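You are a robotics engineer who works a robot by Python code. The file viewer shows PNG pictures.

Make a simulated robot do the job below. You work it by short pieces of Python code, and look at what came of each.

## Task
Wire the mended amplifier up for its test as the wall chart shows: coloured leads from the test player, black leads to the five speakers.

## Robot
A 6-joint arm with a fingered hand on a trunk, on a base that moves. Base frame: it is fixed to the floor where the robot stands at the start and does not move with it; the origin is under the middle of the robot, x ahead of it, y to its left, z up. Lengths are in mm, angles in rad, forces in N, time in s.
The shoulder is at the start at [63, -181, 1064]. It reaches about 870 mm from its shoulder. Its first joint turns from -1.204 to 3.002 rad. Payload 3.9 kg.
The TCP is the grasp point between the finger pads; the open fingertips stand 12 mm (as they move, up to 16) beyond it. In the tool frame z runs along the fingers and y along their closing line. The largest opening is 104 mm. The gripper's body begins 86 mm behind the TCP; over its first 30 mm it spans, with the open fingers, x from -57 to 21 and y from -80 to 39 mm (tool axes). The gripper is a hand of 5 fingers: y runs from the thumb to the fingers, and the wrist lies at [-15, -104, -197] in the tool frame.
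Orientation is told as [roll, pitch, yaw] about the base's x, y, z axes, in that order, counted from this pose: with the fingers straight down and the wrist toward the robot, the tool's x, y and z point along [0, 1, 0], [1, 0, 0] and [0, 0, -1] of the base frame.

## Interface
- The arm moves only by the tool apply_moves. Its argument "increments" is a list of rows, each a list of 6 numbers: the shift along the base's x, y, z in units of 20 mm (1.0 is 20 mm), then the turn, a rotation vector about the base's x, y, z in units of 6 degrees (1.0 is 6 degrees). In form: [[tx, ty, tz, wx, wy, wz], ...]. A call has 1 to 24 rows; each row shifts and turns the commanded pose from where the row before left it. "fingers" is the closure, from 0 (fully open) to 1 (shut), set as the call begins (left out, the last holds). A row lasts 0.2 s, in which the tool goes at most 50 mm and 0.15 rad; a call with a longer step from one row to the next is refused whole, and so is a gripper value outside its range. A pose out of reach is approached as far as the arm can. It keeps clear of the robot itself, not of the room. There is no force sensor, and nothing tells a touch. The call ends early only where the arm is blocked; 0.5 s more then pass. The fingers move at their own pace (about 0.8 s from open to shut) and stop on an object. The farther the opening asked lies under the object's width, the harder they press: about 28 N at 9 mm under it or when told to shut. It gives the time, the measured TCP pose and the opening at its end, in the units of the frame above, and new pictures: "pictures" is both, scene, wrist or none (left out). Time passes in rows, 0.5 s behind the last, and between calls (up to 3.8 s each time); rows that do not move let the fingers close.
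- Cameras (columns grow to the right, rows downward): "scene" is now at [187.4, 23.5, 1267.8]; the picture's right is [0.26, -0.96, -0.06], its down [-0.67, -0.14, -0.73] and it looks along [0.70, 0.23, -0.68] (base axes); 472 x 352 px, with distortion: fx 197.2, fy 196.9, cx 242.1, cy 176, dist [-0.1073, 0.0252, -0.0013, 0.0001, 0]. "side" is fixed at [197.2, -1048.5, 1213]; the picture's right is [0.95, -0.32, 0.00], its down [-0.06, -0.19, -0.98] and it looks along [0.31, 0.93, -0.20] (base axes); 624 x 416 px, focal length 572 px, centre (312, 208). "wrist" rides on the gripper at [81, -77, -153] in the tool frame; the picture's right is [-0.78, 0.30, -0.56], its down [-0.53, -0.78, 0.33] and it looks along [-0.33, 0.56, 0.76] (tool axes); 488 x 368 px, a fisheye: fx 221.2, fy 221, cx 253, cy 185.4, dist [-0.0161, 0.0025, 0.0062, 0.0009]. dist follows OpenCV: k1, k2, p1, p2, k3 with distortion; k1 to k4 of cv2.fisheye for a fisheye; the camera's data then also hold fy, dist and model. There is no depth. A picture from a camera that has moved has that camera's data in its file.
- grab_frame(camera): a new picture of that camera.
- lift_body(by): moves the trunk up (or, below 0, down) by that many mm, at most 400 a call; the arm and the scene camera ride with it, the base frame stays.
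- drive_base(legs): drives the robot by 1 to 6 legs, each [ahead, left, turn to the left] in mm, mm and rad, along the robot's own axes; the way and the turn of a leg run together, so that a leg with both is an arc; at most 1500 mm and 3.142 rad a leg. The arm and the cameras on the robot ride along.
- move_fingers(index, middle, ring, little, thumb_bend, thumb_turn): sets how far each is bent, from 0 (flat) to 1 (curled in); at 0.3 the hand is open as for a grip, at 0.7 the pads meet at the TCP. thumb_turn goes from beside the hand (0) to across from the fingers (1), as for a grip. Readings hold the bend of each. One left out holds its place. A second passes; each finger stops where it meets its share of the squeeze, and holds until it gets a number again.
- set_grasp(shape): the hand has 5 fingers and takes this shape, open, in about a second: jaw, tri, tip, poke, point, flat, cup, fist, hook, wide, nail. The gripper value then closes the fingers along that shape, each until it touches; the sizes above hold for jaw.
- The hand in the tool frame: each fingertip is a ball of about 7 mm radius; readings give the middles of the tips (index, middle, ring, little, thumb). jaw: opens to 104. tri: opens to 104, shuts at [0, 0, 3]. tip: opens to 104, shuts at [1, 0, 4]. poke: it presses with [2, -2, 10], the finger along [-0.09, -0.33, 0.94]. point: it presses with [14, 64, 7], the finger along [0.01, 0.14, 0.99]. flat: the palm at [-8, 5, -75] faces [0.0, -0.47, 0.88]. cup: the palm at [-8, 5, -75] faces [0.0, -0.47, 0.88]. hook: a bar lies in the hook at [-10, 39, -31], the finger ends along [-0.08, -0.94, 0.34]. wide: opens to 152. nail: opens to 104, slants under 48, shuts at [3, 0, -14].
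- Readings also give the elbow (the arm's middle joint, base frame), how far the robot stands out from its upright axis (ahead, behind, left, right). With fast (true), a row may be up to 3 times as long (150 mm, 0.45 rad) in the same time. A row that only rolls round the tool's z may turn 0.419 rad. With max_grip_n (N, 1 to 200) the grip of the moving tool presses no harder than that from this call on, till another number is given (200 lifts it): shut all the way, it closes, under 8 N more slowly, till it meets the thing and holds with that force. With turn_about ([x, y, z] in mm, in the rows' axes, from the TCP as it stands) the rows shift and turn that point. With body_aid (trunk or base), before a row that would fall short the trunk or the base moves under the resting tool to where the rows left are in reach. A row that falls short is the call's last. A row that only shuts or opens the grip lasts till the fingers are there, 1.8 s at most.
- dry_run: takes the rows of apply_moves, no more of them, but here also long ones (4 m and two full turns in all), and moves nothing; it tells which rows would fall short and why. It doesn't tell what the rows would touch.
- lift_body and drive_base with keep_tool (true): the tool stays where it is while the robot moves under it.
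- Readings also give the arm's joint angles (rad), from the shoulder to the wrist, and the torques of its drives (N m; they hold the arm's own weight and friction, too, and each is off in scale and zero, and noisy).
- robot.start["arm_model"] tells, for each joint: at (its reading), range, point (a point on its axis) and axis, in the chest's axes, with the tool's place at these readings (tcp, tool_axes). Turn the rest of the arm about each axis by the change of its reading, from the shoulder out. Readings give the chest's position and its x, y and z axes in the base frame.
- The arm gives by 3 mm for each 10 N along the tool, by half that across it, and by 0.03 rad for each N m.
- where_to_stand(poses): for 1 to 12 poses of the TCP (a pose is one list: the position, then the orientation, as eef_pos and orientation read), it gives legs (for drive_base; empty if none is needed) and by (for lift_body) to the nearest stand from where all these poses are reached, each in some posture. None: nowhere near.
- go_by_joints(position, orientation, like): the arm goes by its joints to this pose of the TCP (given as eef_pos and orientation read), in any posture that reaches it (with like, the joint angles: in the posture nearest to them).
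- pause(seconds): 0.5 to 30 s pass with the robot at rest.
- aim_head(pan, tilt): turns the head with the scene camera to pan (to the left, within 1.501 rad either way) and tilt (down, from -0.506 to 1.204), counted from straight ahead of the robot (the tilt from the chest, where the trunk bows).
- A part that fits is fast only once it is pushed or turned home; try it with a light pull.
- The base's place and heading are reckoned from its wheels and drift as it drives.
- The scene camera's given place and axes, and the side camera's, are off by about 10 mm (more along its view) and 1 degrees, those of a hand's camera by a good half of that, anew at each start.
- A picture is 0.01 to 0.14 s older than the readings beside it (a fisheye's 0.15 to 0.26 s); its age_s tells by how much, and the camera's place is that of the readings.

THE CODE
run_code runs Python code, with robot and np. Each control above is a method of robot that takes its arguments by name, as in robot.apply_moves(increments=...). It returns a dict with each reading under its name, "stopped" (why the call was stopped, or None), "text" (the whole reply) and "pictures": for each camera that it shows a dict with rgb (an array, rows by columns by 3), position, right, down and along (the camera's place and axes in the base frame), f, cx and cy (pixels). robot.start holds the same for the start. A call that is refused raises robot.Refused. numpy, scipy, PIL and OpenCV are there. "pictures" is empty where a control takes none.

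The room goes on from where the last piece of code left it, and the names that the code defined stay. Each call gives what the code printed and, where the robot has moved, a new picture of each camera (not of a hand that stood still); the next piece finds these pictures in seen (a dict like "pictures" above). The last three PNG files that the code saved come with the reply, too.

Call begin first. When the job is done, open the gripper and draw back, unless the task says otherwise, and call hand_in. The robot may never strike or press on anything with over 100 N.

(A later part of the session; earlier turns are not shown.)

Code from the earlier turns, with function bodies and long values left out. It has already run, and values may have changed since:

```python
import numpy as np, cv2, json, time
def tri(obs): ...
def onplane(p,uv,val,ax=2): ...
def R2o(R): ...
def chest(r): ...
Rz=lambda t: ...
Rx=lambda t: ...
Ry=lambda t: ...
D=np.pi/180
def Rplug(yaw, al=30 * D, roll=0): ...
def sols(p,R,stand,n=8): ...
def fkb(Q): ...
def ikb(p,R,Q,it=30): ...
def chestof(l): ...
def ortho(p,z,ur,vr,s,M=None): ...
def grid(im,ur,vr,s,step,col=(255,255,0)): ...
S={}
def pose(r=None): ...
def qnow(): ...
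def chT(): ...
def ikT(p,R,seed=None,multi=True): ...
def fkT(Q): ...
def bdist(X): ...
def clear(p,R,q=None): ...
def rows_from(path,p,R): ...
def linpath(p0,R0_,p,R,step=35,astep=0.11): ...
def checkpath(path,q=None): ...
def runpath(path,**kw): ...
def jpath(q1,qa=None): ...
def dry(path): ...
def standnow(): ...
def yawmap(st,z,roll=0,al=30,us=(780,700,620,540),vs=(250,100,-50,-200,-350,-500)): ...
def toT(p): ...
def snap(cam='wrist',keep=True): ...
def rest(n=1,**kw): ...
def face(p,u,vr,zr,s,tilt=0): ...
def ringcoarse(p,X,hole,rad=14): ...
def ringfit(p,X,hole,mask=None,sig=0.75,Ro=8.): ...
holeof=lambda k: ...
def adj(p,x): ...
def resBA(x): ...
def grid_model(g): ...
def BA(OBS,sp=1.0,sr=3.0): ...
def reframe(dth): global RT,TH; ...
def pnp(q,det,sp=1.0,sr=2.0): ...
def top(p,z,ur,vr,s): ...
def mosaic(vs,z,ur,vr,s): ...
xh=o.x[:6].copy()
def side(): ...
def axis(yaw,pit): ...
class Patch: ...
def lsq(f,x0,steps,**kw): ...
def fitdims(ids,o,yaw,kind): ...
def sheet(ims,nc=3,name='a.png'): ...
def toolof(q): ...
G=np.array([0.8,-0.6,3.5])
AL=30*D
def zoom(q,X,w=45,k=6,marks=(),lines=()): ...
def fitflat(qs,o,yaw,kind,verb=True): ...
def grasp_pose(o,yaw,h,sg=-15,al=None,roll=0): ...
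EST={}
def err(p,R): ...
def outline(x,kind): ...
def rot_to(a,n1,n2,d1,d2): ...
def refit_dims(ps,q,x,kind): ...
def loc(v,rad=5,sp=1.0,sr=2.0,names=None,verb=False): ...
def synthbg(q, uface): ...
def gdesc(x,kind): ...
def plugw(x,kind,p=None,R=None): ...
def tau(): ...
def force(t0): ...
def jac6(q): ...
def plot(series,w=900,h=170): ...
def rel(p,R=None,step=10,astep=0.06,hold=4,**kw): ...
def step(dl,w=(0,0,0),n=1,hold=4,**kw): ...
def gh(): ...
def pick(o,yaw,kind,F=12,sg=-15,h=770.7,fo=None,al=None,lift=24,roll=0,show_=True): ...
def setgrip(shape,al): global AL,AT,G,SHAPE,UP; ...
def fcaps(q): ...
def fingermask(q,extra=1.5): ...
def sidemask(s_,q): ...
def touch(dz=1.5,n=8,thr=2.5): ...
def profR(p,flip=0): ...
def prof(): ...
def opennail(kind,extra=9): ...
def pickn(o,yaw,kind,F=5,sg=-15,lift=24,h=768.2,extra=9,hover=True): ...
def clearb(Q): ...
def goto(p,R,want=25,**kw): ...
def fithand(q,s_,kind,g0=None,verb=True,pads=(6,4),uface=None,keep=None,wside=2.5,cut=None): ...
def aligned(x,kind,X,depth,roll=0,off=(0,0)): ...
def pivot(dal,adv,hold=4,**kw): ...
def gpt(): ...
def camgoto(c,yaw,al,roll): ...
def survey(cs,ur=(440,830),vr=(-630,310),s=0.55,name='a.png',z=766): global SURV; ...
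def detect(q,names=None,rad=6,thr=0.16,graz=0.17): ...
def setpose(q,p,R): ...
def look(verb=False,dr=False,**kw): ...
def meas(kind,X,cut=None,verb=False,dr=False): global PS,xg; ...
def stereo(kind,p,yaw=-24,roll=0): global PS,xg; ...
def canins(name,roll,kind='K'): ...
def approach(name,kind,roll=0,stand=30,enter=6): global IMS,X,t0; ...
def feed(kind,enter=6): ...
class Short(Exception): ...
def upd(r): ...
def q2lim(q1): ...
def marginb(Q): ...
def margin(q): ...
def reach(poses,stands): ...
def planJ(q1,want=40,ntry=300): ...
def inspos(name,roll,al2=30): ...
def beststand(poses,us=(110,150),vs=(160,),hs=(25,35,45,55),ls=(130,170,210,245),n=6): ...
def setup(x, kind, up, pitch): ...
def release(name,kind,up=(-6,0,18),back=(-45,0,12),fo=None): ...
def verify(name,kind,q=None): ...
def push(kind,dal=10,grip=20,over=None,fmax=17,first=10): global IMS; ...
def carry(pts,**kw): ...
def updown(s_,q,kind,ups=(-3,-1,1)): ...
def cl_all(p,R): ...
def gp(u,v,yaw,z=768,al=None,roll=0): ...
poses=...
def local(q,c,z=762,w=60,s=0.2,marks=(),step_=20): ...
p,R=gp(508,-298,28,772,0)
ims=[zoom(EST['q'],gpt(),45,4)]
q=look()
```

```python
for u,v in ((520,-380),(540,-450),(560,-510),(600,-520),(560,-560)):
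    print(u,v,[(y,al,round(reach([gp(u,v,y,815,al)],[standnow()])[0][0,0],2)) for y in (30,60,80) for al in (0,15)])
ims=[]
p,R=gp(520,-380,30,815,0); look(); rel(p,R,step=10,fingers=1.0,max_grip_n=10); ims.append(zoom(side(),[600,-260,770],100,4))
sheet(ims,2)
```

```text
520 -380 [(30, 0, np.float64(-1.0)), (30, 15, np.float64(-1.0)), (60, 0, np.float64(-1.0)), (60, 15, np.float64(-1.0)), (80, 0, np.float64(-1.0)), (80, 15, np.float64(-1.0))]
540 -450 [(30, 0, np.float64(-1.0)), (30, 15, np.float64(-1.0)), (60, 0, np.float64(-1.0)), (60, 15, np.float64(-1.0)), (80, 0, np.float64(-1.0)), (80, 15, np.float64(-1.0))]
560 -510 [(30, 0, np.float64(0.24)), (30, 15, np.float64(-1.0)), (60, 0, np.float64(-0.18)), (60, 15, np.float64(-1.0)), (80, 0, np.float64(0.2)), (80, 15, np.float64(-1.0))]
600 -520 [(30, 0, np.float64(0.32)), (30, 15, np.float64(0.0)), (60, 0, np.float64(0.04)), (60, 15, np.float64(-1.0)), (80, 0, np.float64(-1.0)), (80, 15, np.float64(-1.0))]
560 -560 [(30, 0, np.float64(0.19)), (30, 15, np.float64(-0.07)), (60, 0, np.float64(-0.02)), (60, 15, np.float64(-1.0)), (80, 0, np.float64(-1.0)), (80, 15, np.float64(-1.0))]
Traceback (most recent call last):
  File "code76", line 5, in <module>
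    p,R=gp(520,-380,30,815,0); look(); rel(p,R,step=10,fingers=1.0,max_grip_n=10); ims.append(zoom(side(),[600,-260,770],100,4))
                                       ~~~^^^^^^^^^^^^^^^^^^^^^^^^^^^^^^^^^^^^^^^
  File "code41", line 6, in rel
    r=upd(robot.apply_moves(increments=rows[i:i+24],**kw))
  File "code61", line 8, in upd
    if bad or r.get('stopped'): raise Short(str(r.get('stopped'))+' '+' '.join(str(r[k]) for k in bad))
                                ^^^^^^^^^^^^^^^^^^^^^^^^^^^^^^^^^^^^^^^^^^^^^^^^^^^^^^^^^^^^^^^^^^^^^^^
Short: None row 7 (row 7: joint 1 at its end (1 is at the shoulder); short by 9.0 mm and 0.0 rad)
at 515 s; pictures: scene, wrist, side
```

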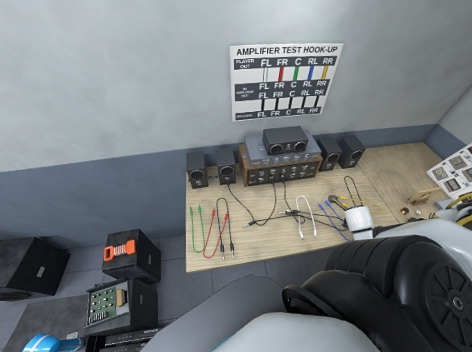

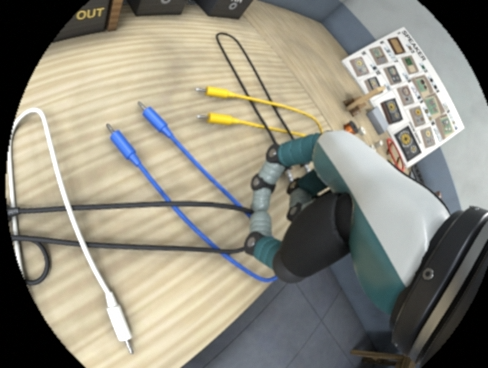

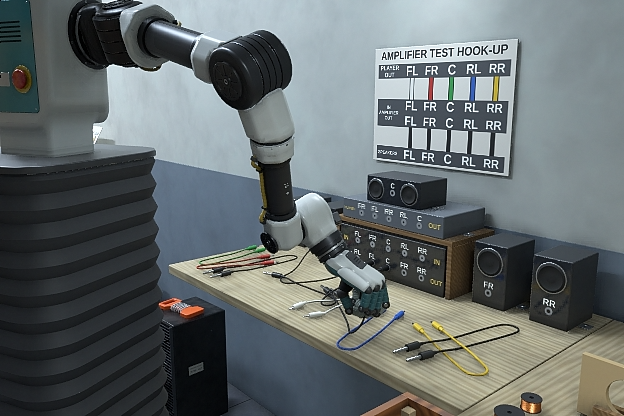

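```python
def line(p,R,step=10,astep=0.06,**kw):
    p0,Rs=pose(); pa=linpath(p0,Rs,p,R,step,astep); ck=checkpath(pa[::2]+pa[-1:])
    if not ck['ok'] or ck['clear'][0]<0 or ck['margin']<min(0.02,margin(qnow())-0.01): raise Short('line '+str(ck))
    r=runpath(pa+pa[-1:]*3,**kw); EST['p'],EST['R']=np.array(p,float),R; return r
print(gpt(),pose()[0],qnow())
for u,v,y,al in ((590,-380,20,0),(630,-440,20,5),(640,-490,25,10),(670,-490,25,15)): print(u,v,reach([gp(u,v,y,815,al)],[standnow()])[0])
ims=[]
line(*gp(590,-385,20,815,0)); ims.append(zoom(side(),[600,-260,770],100,4))
line(*gp(630,-440,20,815,5)); ims.append(zoom(side(),[600,-260,770],100,4))
sheet(ims,2)
```

```text
[ 508.12 -296.89  797.96] [ 514.65 -353.5   792.7 ] [-1.17  1.23  1.71  0.06 -0.85  2.53]
590 -380 [[0.42]]
630 -440 [[0.58]]
640 -490 [[0.3]]
670 -490 [[0.24]]
at 522 s; pictures: scene, wrist, side, a.png
```

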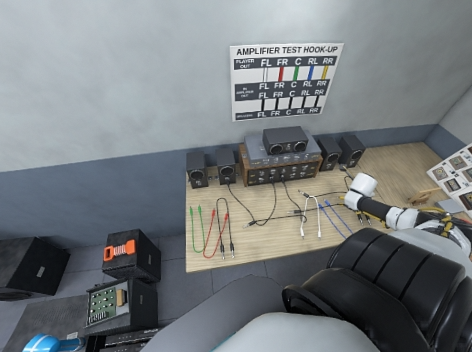

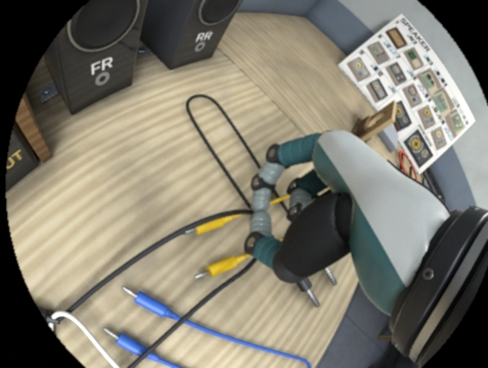

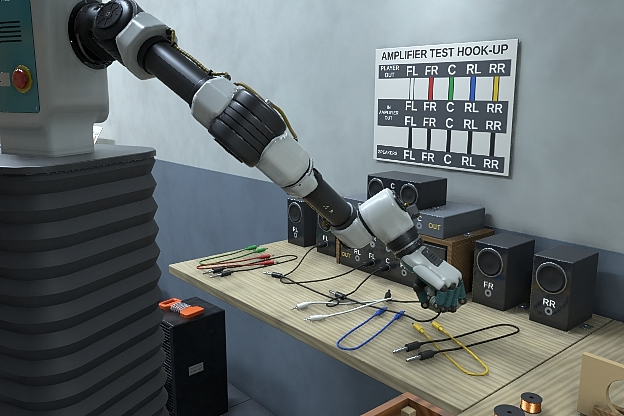

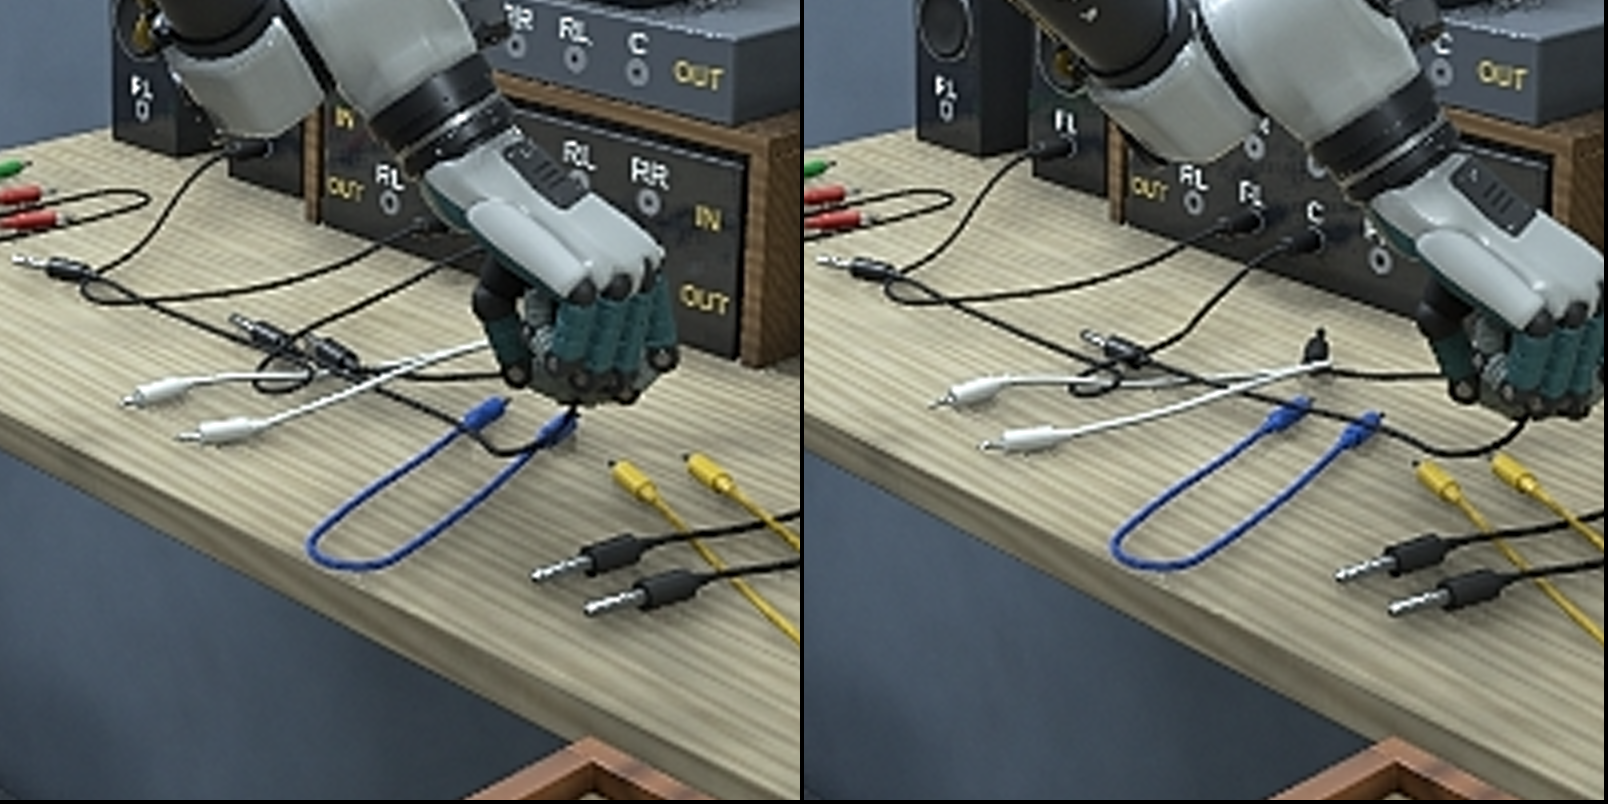

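```python
ims=[]
line(*gp(650,-460,20,870,8)); ims.append(zoom(side(),[600,-280,790],100,4))
line(*gp(660,-485,20,900,10)); ims.append(zoom(side(),[600,-280,790],100,4))
sheet(ims,2); print(S['joint torques'])
```

```text
Traceback (most recent call last):
  File "code78", line 4, in <module>
    line(*gp(660,-485,20,900,10)); ims.append(zoom(side(),[600,-280,790],100,4))
    ~~~~^^^^^^^^^^^^^^^^^^^^^^^^^
  File "code77", line 4, in line
    if not ck['ok'] or ck['clear'][0]<0 or ck['margin']<min(0.02,margin(qnow())-0.01): raise Short('line '+str(ck))
                                                                                       ^^^^^^^^^^^^^^^^^^^^^^^^^^^^
Short: line {'ok': False, 'at': 2, 'q': array([-0.94,  1.41,  1.24,  0.63, -0.53,  2.21])}
at 529 s; pictures: scene, wrist, side
```

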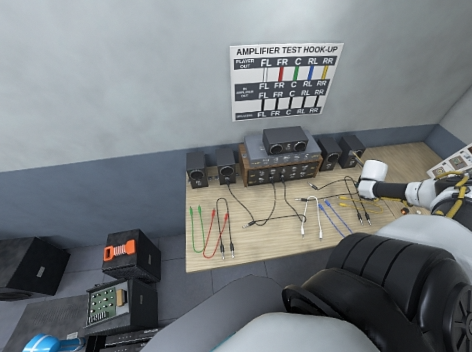

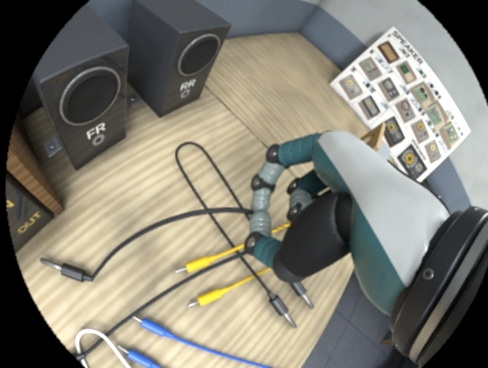

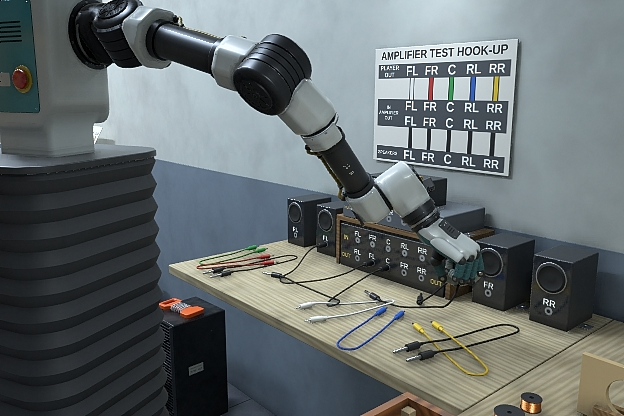

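```python
q=look(); st=standnow(); C_=[(u,v,y,z,al) for u in (620,680,730) for v in (-420,-460,-500,-540) for z in (800,850,900,950,1000) for y in (10,30) for al in (10,25)]
mg=reach([gp(*c) for c in C_],[st])[0][0]; dist=np.array([np.linalg.norm(np.array([c[0],c[1],c[3]])-[690,-230,765]) for c in C_])
for i in np.argsort(-dist*(mg>0.08))[:12]: print(C_[i],round(mg[i],2),round(dist[i]))
sheet([zoom(side(),[650,-270,770],70,7)])
```

```text
(730, -540, 30, 1000, 10) 0.42 391
(730, -540, 10, 1000, 10) 0.36 391
(730, -540, 10, 950, 25) 0.38 363
(730, -540, 30, 950, 10) 0.14 363
(730, -540, 30, 950, 25) 0.22 363
(680, -540, 10, 900, 10) 0.36 338
(680, -540, 30, 900, 10) 0.31 338
(680, -540, 10, 900, 25) 0.23 338
(730, -500, 10, 950, 25) 0.33 330
(730, -500, 30, 950, 10) 0.44 330
(730, -500, 10, 950, 10) 0.49 330
(620, -540, 10, 850, 25) 0.1 329
at 531 s; pictures: a.png
```

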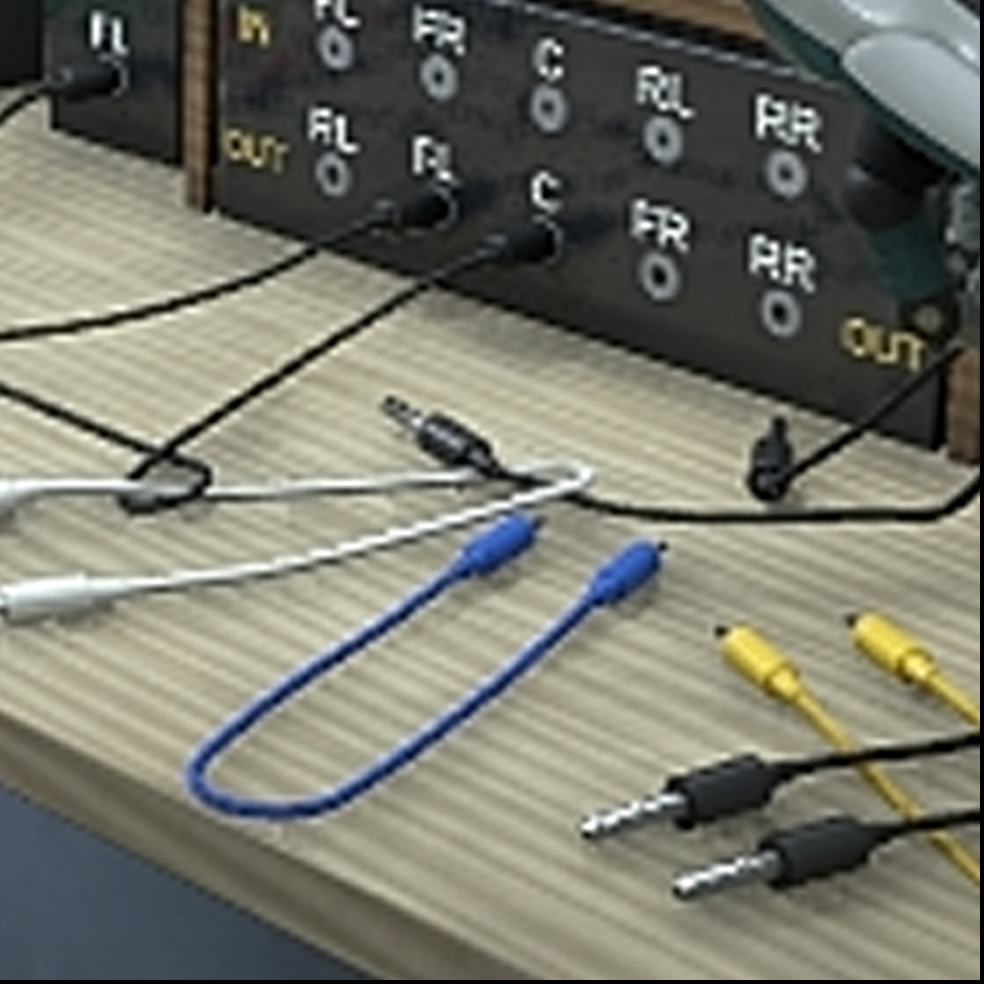

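```python
def slow(p,R,**kw):
    q1=ikT(p,R); pa=planJ(q1,25); p0,Rs=pose(); out=[]
    pa[-1]=(p,R)
    for a,b in pa: out+=linpath(p0,Rs,a,b,12,0.06); p0,Rs=a,b
    r=runpath(out+out[-1:]*3,**kw); EST['p'],EST['R']=p,R
slow(*gp(725,-520,10,945,22))
sheet([zoom(side(),[680,-340,800],100,5)])
```

```text
at 535 s; pictures: scene, wrist, side, a.png
```

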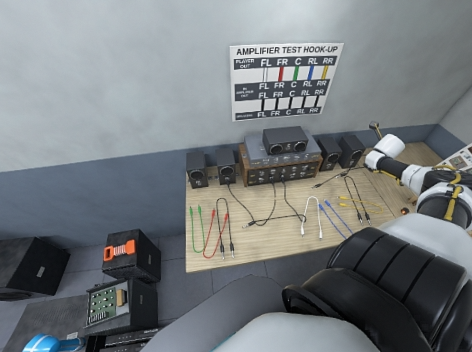

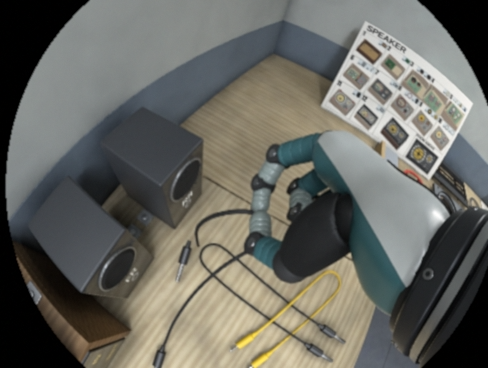

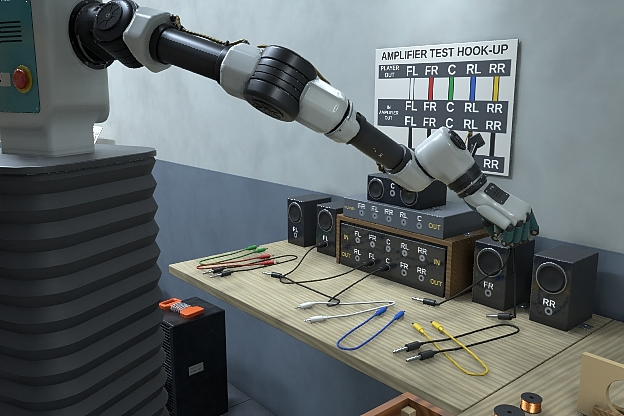

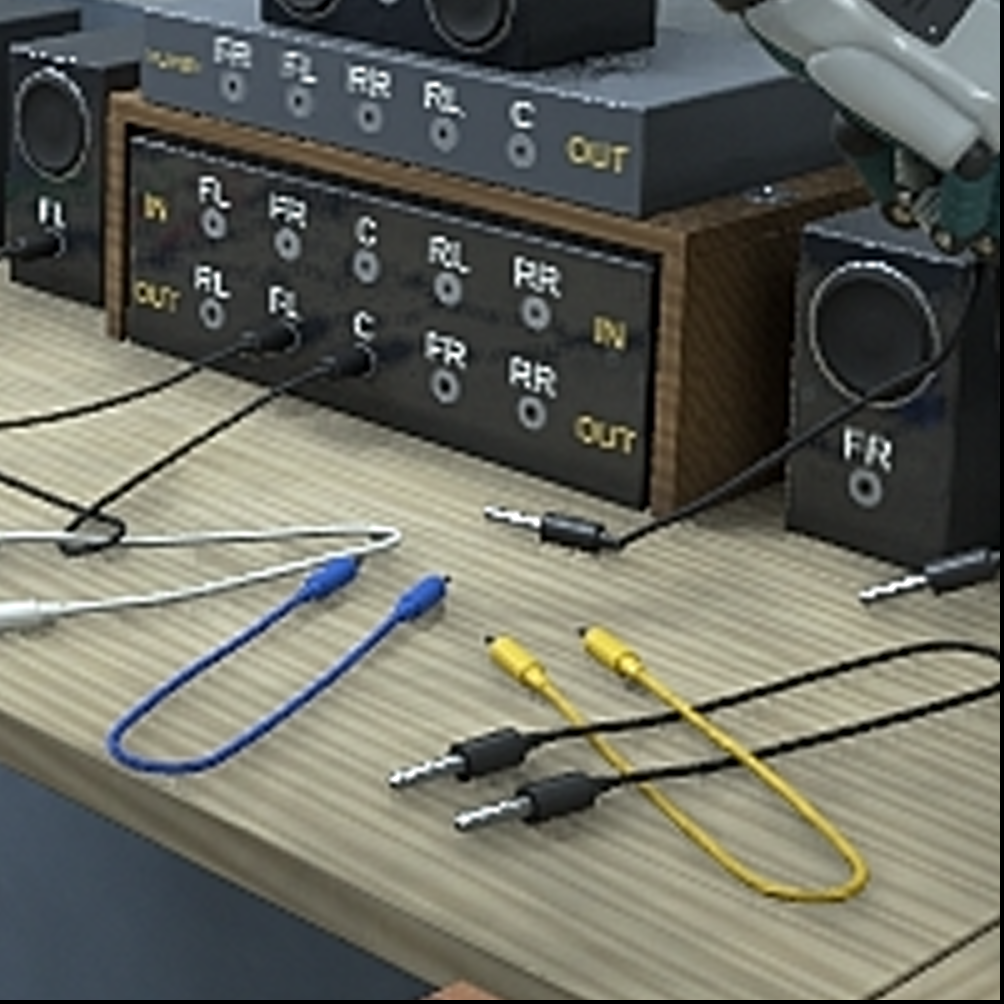

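```python
q=look(); print(onplane(q,[[178,281],[184,263],[189,241],[160,352]],766))
st=standnow()
for z in (945,900,850,800):
    for u in (720,680,640,600):
        print(z,u,[ (v,max([(round(float(reach([gp(u,v,y,z,al)],[st])[0][0,0]),2),y,al) for y in (-10,15) for al in (0,20)])) for v in (-380,-430,-480)])
```

```text
[[ 778.71 -448.98  766.  ]
 [ 785.9  -477.03  766.  ]
 [ 798.29 -510.04  766.  ]
 [ 746.05 -340.53  766.  ]]
945 720 [(-380, (0.68, 15, 0)), (-430, (0.77, 15, 0)), (-480, (0.67, -10, 20))]
945 680 [(-380, (0.38, -10, 0)), (-430, (0.5, -10, 0)), (-480, (0.55, -10, 0))]
945 640 [(-380, (-1.0, 15, 20)), (-430, (-1.0, 15, 20)), (-480, (-1.0, 15, 20))]
945 600 [(-380, (-1.0, 15, 20)), (-430, (-1.0, 15, 20)), (-480, (-1.0, 15, 20))]
900 720 [(-380, (0.72, 15, 0)), (-430, (0.7, -10, 20)), (-480, (0.48, -10, 20))]
900 680 [(-380, (0.69, 15, 0)), (-430, (0.69, 15, 0)), (-480, (0.64, 15, 0))]
900 640 [(-380, (0.51, -10, 0)), (-430, (0.64, -10, 0)), (-480, (0.68, -10, 0))]
900 600 [(-380, (-1.0, 15, 20)), (-430, (-1.0, 15, 20)), (-480, (-1.0, 15, 20))]
850 720 [(-380, (0.66, -10, 20)), (-430, (0.51, 15, 20)), (-480, (0.32, 15, 20))]
850 680 [(-380, (0.81, 15, 0)), (-430, (0.68, -10, 20)), (-480, (0.5, -10, 20))]
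850 640 [(-380, (0.62, 15, 0)), (-430, (0.65, -10, 0)), (-480, (0.65, 15, 0))]
850 600 [(-380, (0.59, -10, 0)), (-430, (0.64, -10, 0)), (-480, (0.69, -10, 0))]
800 720 [(-380, (0.52, 15, 20)), (-430, (0.3, 15, 20)), (-480, (-1.0, 15, 20))]
800 680 [(-380, (0.64, -10, 20)), (-430, (0.45, -10, 20)), (-480, (0.25, 15, 20))]
800 640 [(-380, (0.8, 15, 0)), (-430, (0.62, 15, 0)), (-480, (0.45, -10, 20))]
800 600 [(-380, (0.62, -10, 0)), (-430, (0.66, -10, 0)), (-480, (0.59, 15, 0))]
at 537 s; pictures: none, as the robot has not moved
```

```python
print(tri([(q,np.array([178,281.])),(side(),np.array([487,316.]))]))
ims=[]
slow(*gp(690,-420,10,945,0)); ims.append(zoom(side(),[700,-400,790],80,4))
slow(*gp(645,-400,0,895,0)); ims.append(zoom(side(),[700,-400,790],80,4))
sheet(ims)
```

```text
(array([ 779.51, -449.29,  761.6 ]), [0.2, 0.2])
Traceback (most recent call last):
  File "code82", line 4, in <module>
    slow(*gp(690,-420,10,945,0)); ims.append(zoom(side(),[700,-400,790],80,4))
    ~~~~^^^^^^^^^^^^^^^^^^^^^^^^
  File "code80", line 3, in slow
    q1=ikT(p,R); pa=planJ(q1,25); p0,Rs=pose(); out=[]
                    ~~~~~^^^^^^^
  File "code62", line 16, in planJ
    qa=qnow(); ts=np.linspace(0,1,25)[:,None]; ce=clearb(np.array([qa,q1]))[0]
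                                                         ~~~~~~~~^^^^^^^^^
ValueError: setting an array element with a sequence. The requested array has an inhomogeneous shape after 1 dimensions. The detected shape was (2,) + inhomogeneous part.
at 537 s; pictures: none, as the robot has not moved
```

```python
print(qnow())
for c in [(690,-420,10,945,0),(690,-420,-10,945,0),(700,-400,0,945,0),(680,-480,-10,945,0),(650,-430,-10,900,0),(640,-380,-10,880,0),(600,-400,-10,840,0),(600,-380,-10,800,0)]:
    print(c,ikT(*gp(*c)),reach([gp(*c)],[st])[1][0,0])
```

```text
[-0.49  1.31  1.01  0.75 -0.61  1.96]
(690, -420, 10, 945, 0) None [-0.7   1.51  1.41  0.89 -1.06  2.07]
(690, -420, -10, 945, 0) [-0.01  1.08  1.17  0.49 -1.56  1.89] [-0.06  1.1   1.2   0.54 -1.56  1.92]
(700, -400, 0, 945, 0) [-0.11  1.12  1.29  0.52 -1.49  1.84] [-0.16  1.15  1.32  0.57 -1.48  1.88]
(680, -480, -10, 945, 0) [ 0.04  1.1   0.96  0.5  -1.42  1.75] [-0.03  1.13  1.    0.56 -1.41  1.79]
(650, -430, -10, 900, 0) [-0.26  1.12  1.25  0.6  -1.43  2.03] [-0.31  1.15  1.28  0.64 -1.41  2.07]
(640, -380, -10, 880, 0) [-0.28  1.05  1.39  0.52 -1.52  2.13] [-0.32  1.07  1.42  0.55 -1.51  2.16]
(600, -400, -10, 840, 0) [-0.43  1.04  1.38  0.53 -1.39  2.2 ] [-0.46  1.05  1.4   0.55 -1.37  2.23]
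(600, -380, -10, 800, 0) [-0.27  0.86  1.26  0.34 -1.39  2.12] [-0.3   0.86  1.28  0.35 -1.39  2.13]
at 537 s; pictures: none, as the robot has not moved
```

```python
ims=[]
slow(*gp(700,-470,-10,960,0)); ims.append(zoom(side(),[700,-400,790],80,4))
slow(*gp(700,-405,-10,965,0)); ims.append(zoom(side(),[700,-400,790],80,4))
sheet(ims)
```

```text
at 544 s; pictures: scene, wrist, side, a.png
```

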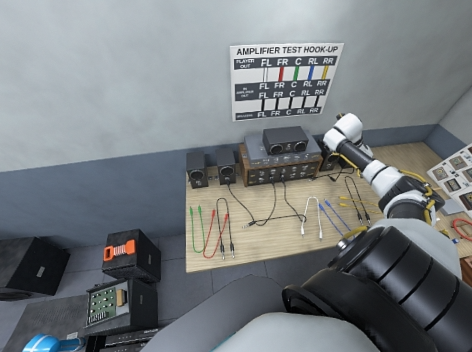

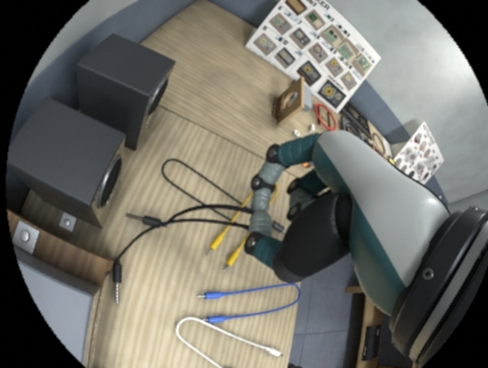

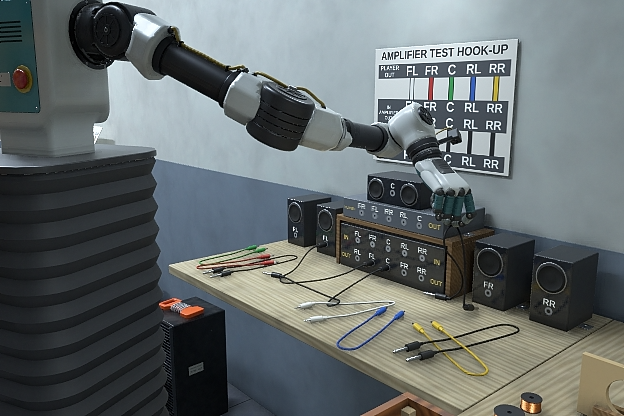

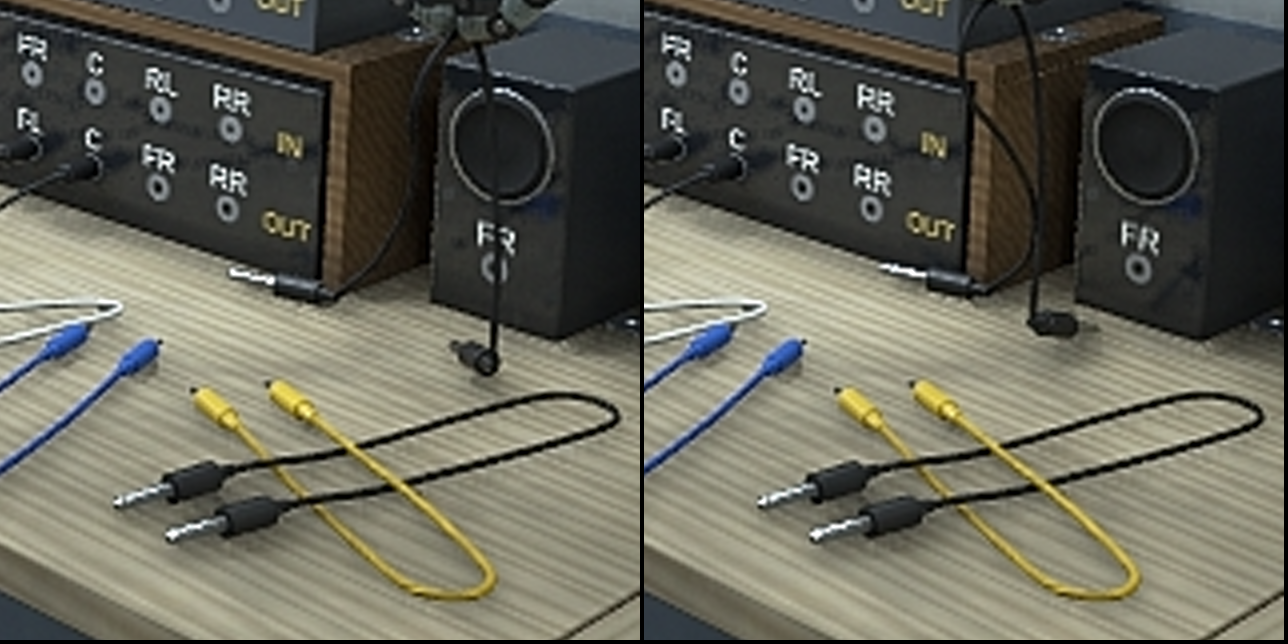

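```python
ims=[]
for c in [(650,-420,-10,900,0),(590,-390,-10,835,0),(520,-350,-10,800,0)]:
    slow(*gp(*c)); ims.append(zoom(side(),[700,-370,780],80,4))
sheet(ims); print(ikT(*gp(470,-340,-10,795,0)))
```

```text
[-0.86  0.99  1.76  0.4  -1.35  2.61]
at 555 s; pictures: scene, wrist, side, a.png
```

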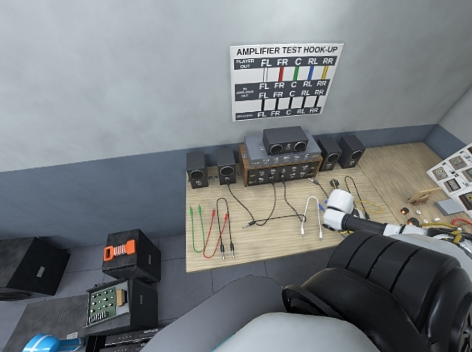

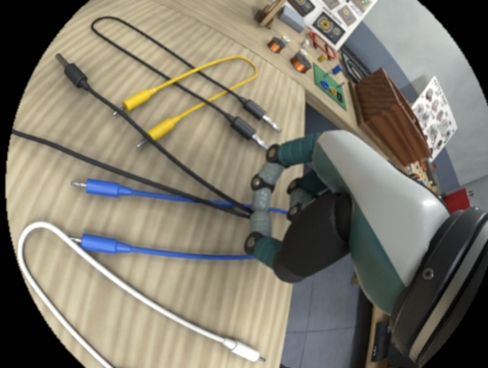

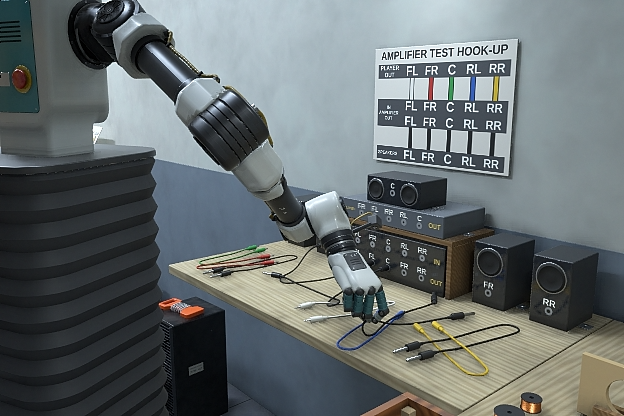

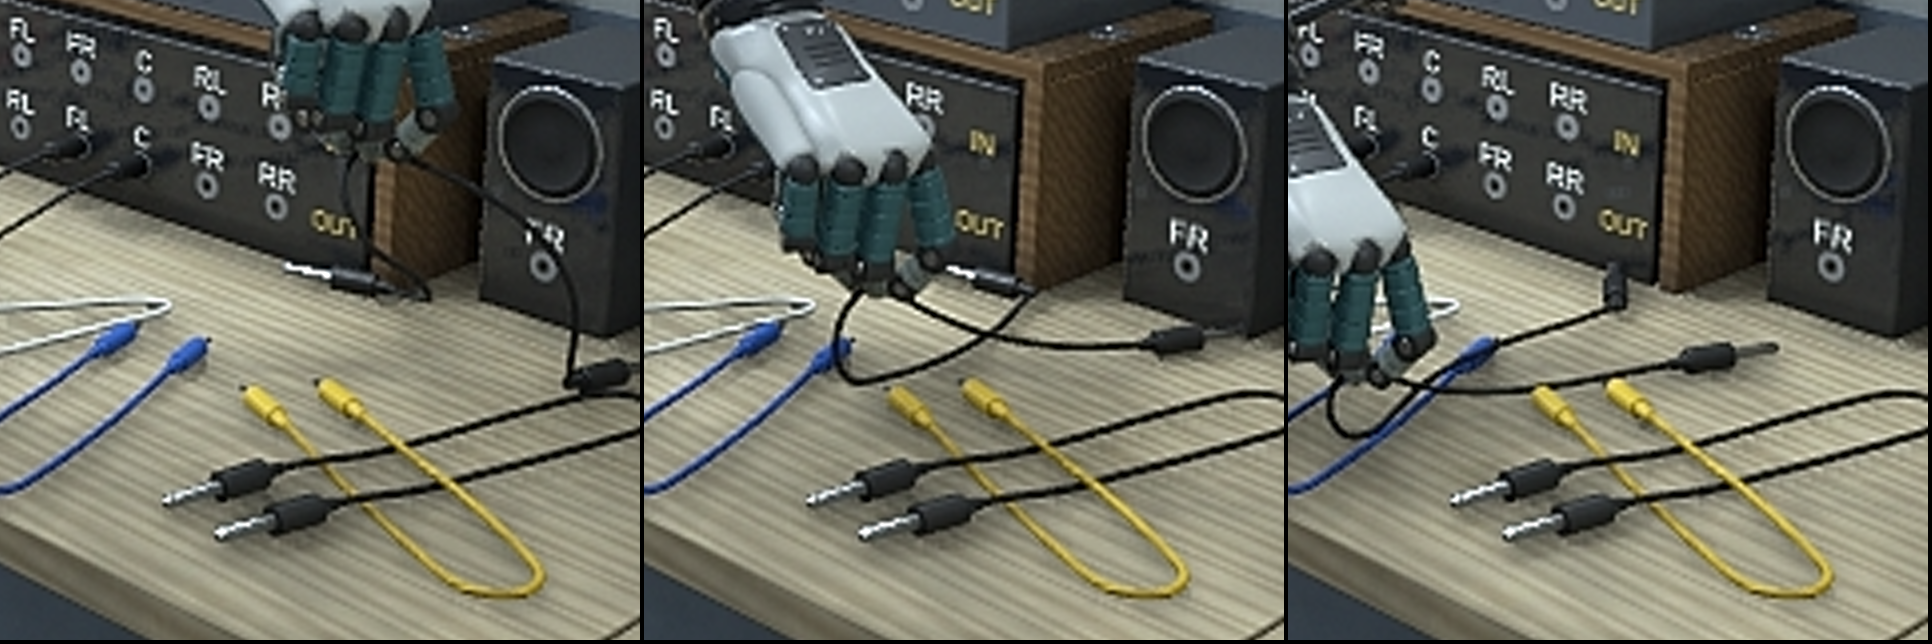

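```python
slow(*gp(512,-350,-10,782,0)); rest(4,fingers=0.75,max_grip_n=200); step([0,0,35],n=3,hold=0)
survey([([660,-300,960],30,-5,10),([680,-380,960],15,0,10)],vr=(-630,-100),s=0.4)
```

```text
at 567 s; pictures: scene, wrist, side, a.png
```

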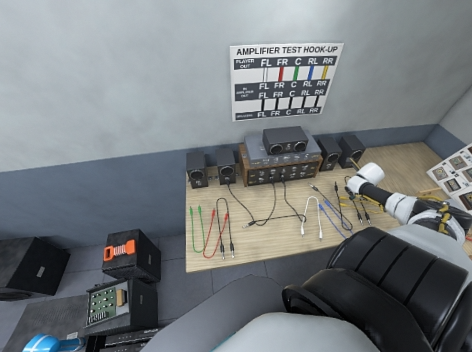

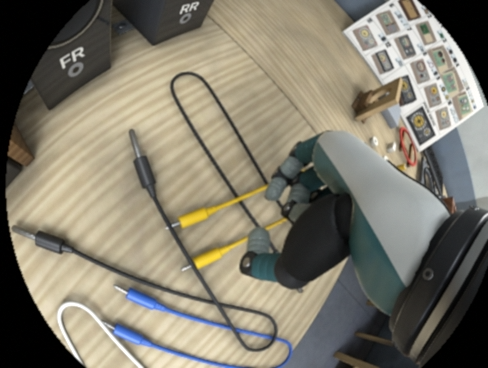

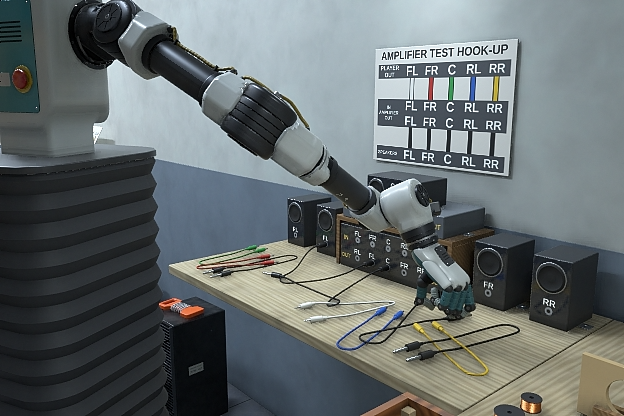

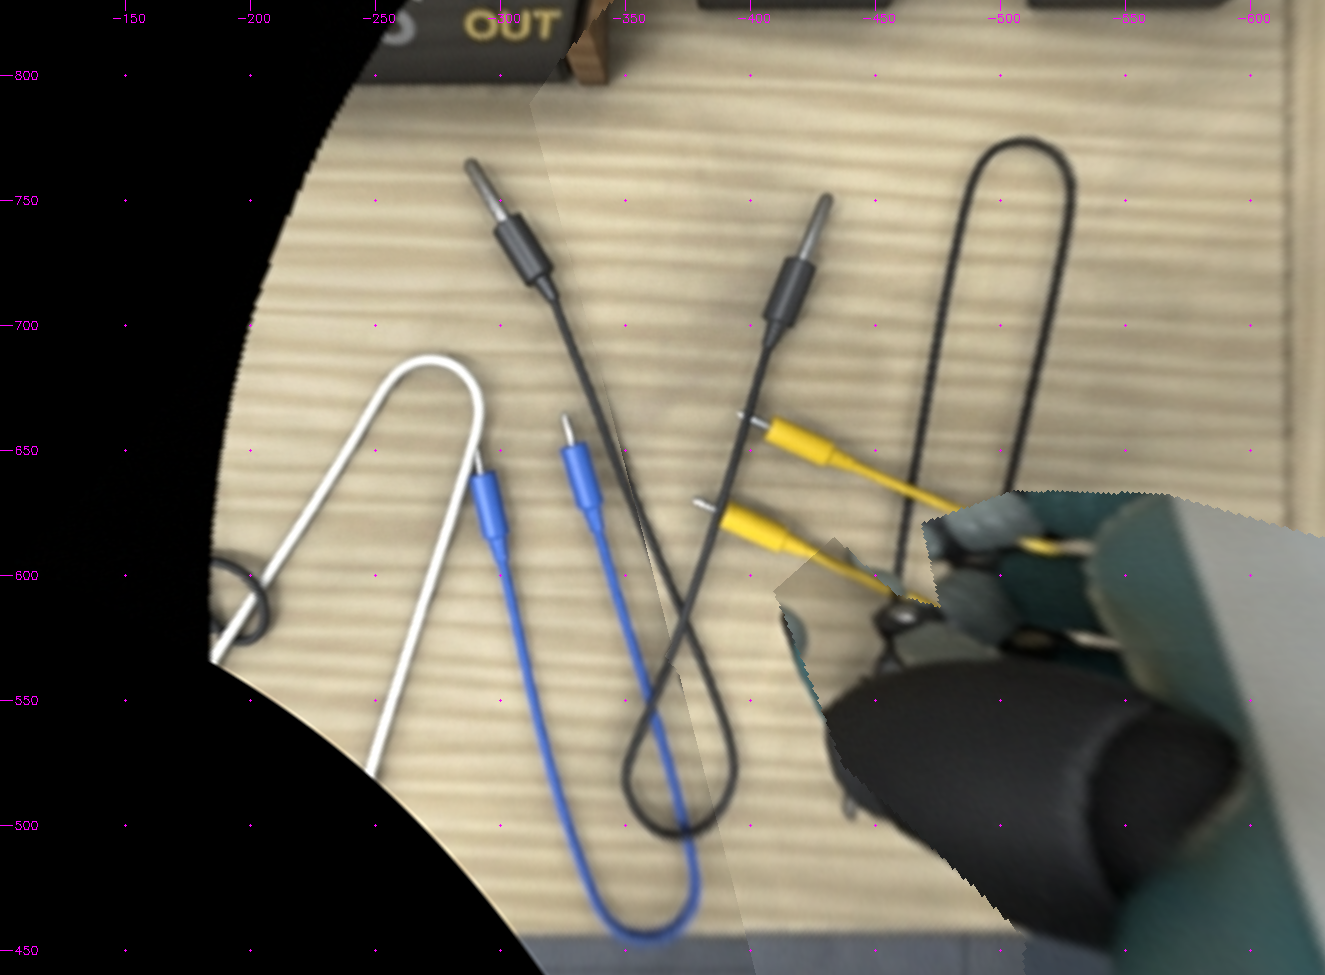

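```python
setgrip('nail',27)
xg=pickn([741,-302],30*D,'K',sg=-17)
if xg is not None:
    rest(1,fingers=1.0,max_grip_n=8); xg=setup(xg,'K',-2.3,1.2); ims=stereo('K',[680,-265,790]); sheet(ims,2,'b.png')
```

```text
flat [ 739.68 -302.3   766.  ] [31.89 -0.02] rms 1.21
flat [ 739.68 -302.3   765.99] [31.7   0.15] rms 1.15
at [ 0.36  0.51  0.23 -0.    0.31  0.16] 768.4 0.8
shut 10.2 [3.3, 10.5, -13.6] [3.1, -14.4, -14.8] 768.1 [ 0.59 -0.31 -1.94]
hand s=-16.9 y=0.4 up=-2.2 yaw=1.9 pitch=0.0 tip [46.5  2.  -2.2] rms 1.0
lifted 10.2 [2.6, 12.0, -13.3] [2.9, -12.7, -16.2]
hand s=-16.7 y=0.4 up=-2.2 yaw=2.7 pitch=0.0 tip [46.2  2.5 -2.2] rms 1.13
hand s=-16.9 y=1.4 up=-2.3 yaw=-2.2 pitch=2.6 tip [46.6 -0.4 -0.1] rms 1.55
hand s=-16.9 y=1.4 up=-2.3 yaw=-2.2 pitch=2.6 tip [46.6 -0.4 -0.1] rms 1.09
at 582 s; pictures: scene, wrist, side, a.png, b.png
```

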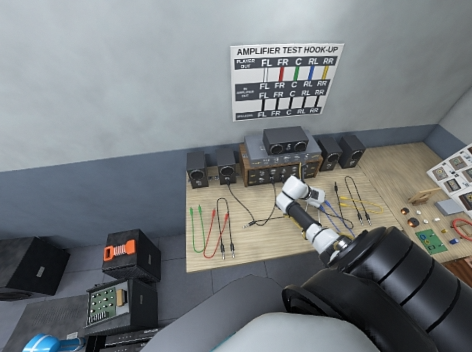

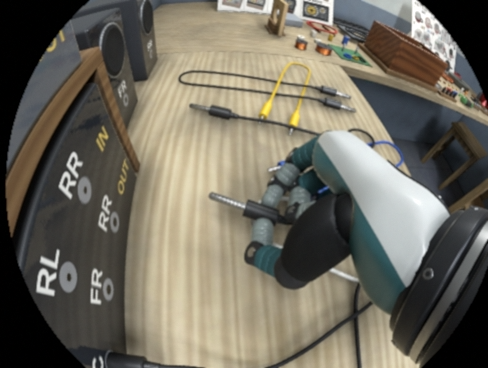

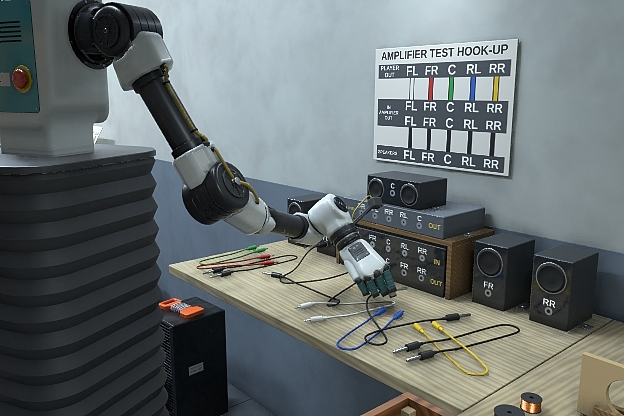

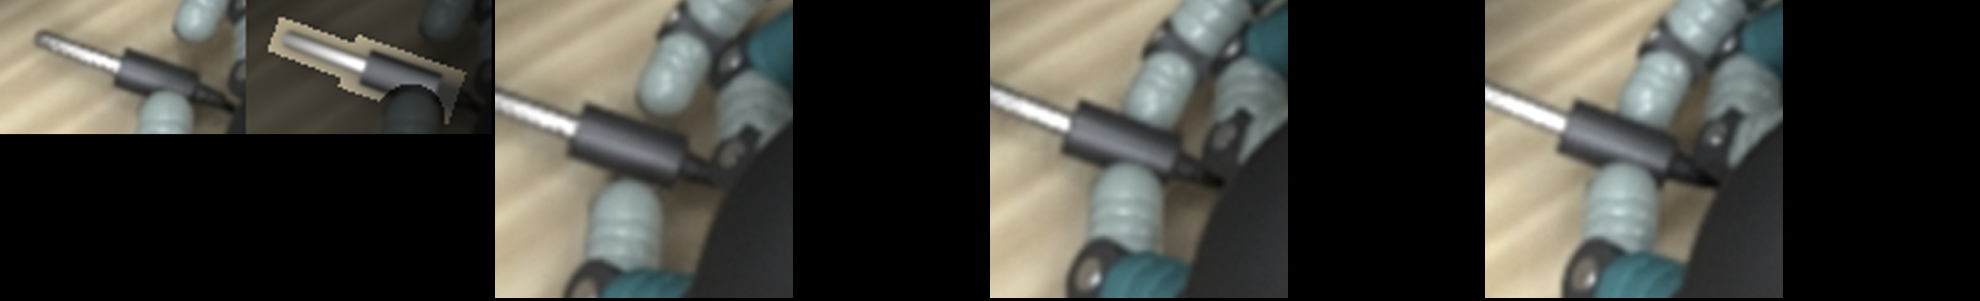

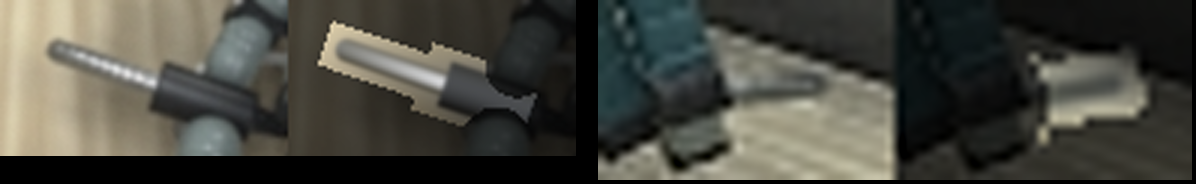

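```python
def insert(name,kind,roll,dal=10,**kw):
    ok=approach(name,kind,roll=roll,**kw); print('entered',ok,clear(EST['p'],EST['R']))
    if not ok: return False
    F=push(kind,dal=dal)
    if F[0]>14 and S['opening']>2: release(name,kind); return True
    return False
xg=setup(xg,'K',-2.3,2.2)
insert('outFR','K',20)
```

```text
hand s=-17.1 y=0.3 up=-2.3 yaw=-2.1 pitch=2.2 tip [46.7 -1.4 -0.5] rms 1.08
[-30.31  -0.24   0.3 ] [ 1.    0.01 -0.  ] 7 True
[-24.4    0.06  -0.89] [ 1. -0. -0.] 6 True
[-9.88  0.98 -0.04] [ 1. -0. -0.] 5 [-0.37  0.72 -0.11]
[-2.59 -0.5   0.33] [ 1.  0. -0.] 5 [-0.3  -0.82 -0.14]
  feed cmd -0.6  read -1.0 [ 0.17 -0.23 -0.34]
  feed cmd 1.4  read 2.2 [-0.02  0.05  0.13]
  feed cmd 3.4  read 4.2 [-0.    0.24  0.59]
  feed cmd 5.4  read 5.0 [-0.01  0.33  0.35]
entered True (11.5, 0)
7/7.1:0.4N 10/9.4:1.2N 13/12.7:3.7N 16/14.8:3.4N 19/18.1:5.0N 22/19.6:8.6N 25/20.4:11.9N 28/21.5:13.7N 31/23.4:15.5N 34/29.1:11.9N 37/32.2:12.7N 40/35.0:12.7N 43/35.4:17.3N [17.3 -1.5 -0.2] 8.8
pull [-3.5  0.1 -1.1]
outFR gap by rear edge 1.00 rings 9
at 618 s; pictures: scene, wrist, side, a.png, c.png, b.png
```

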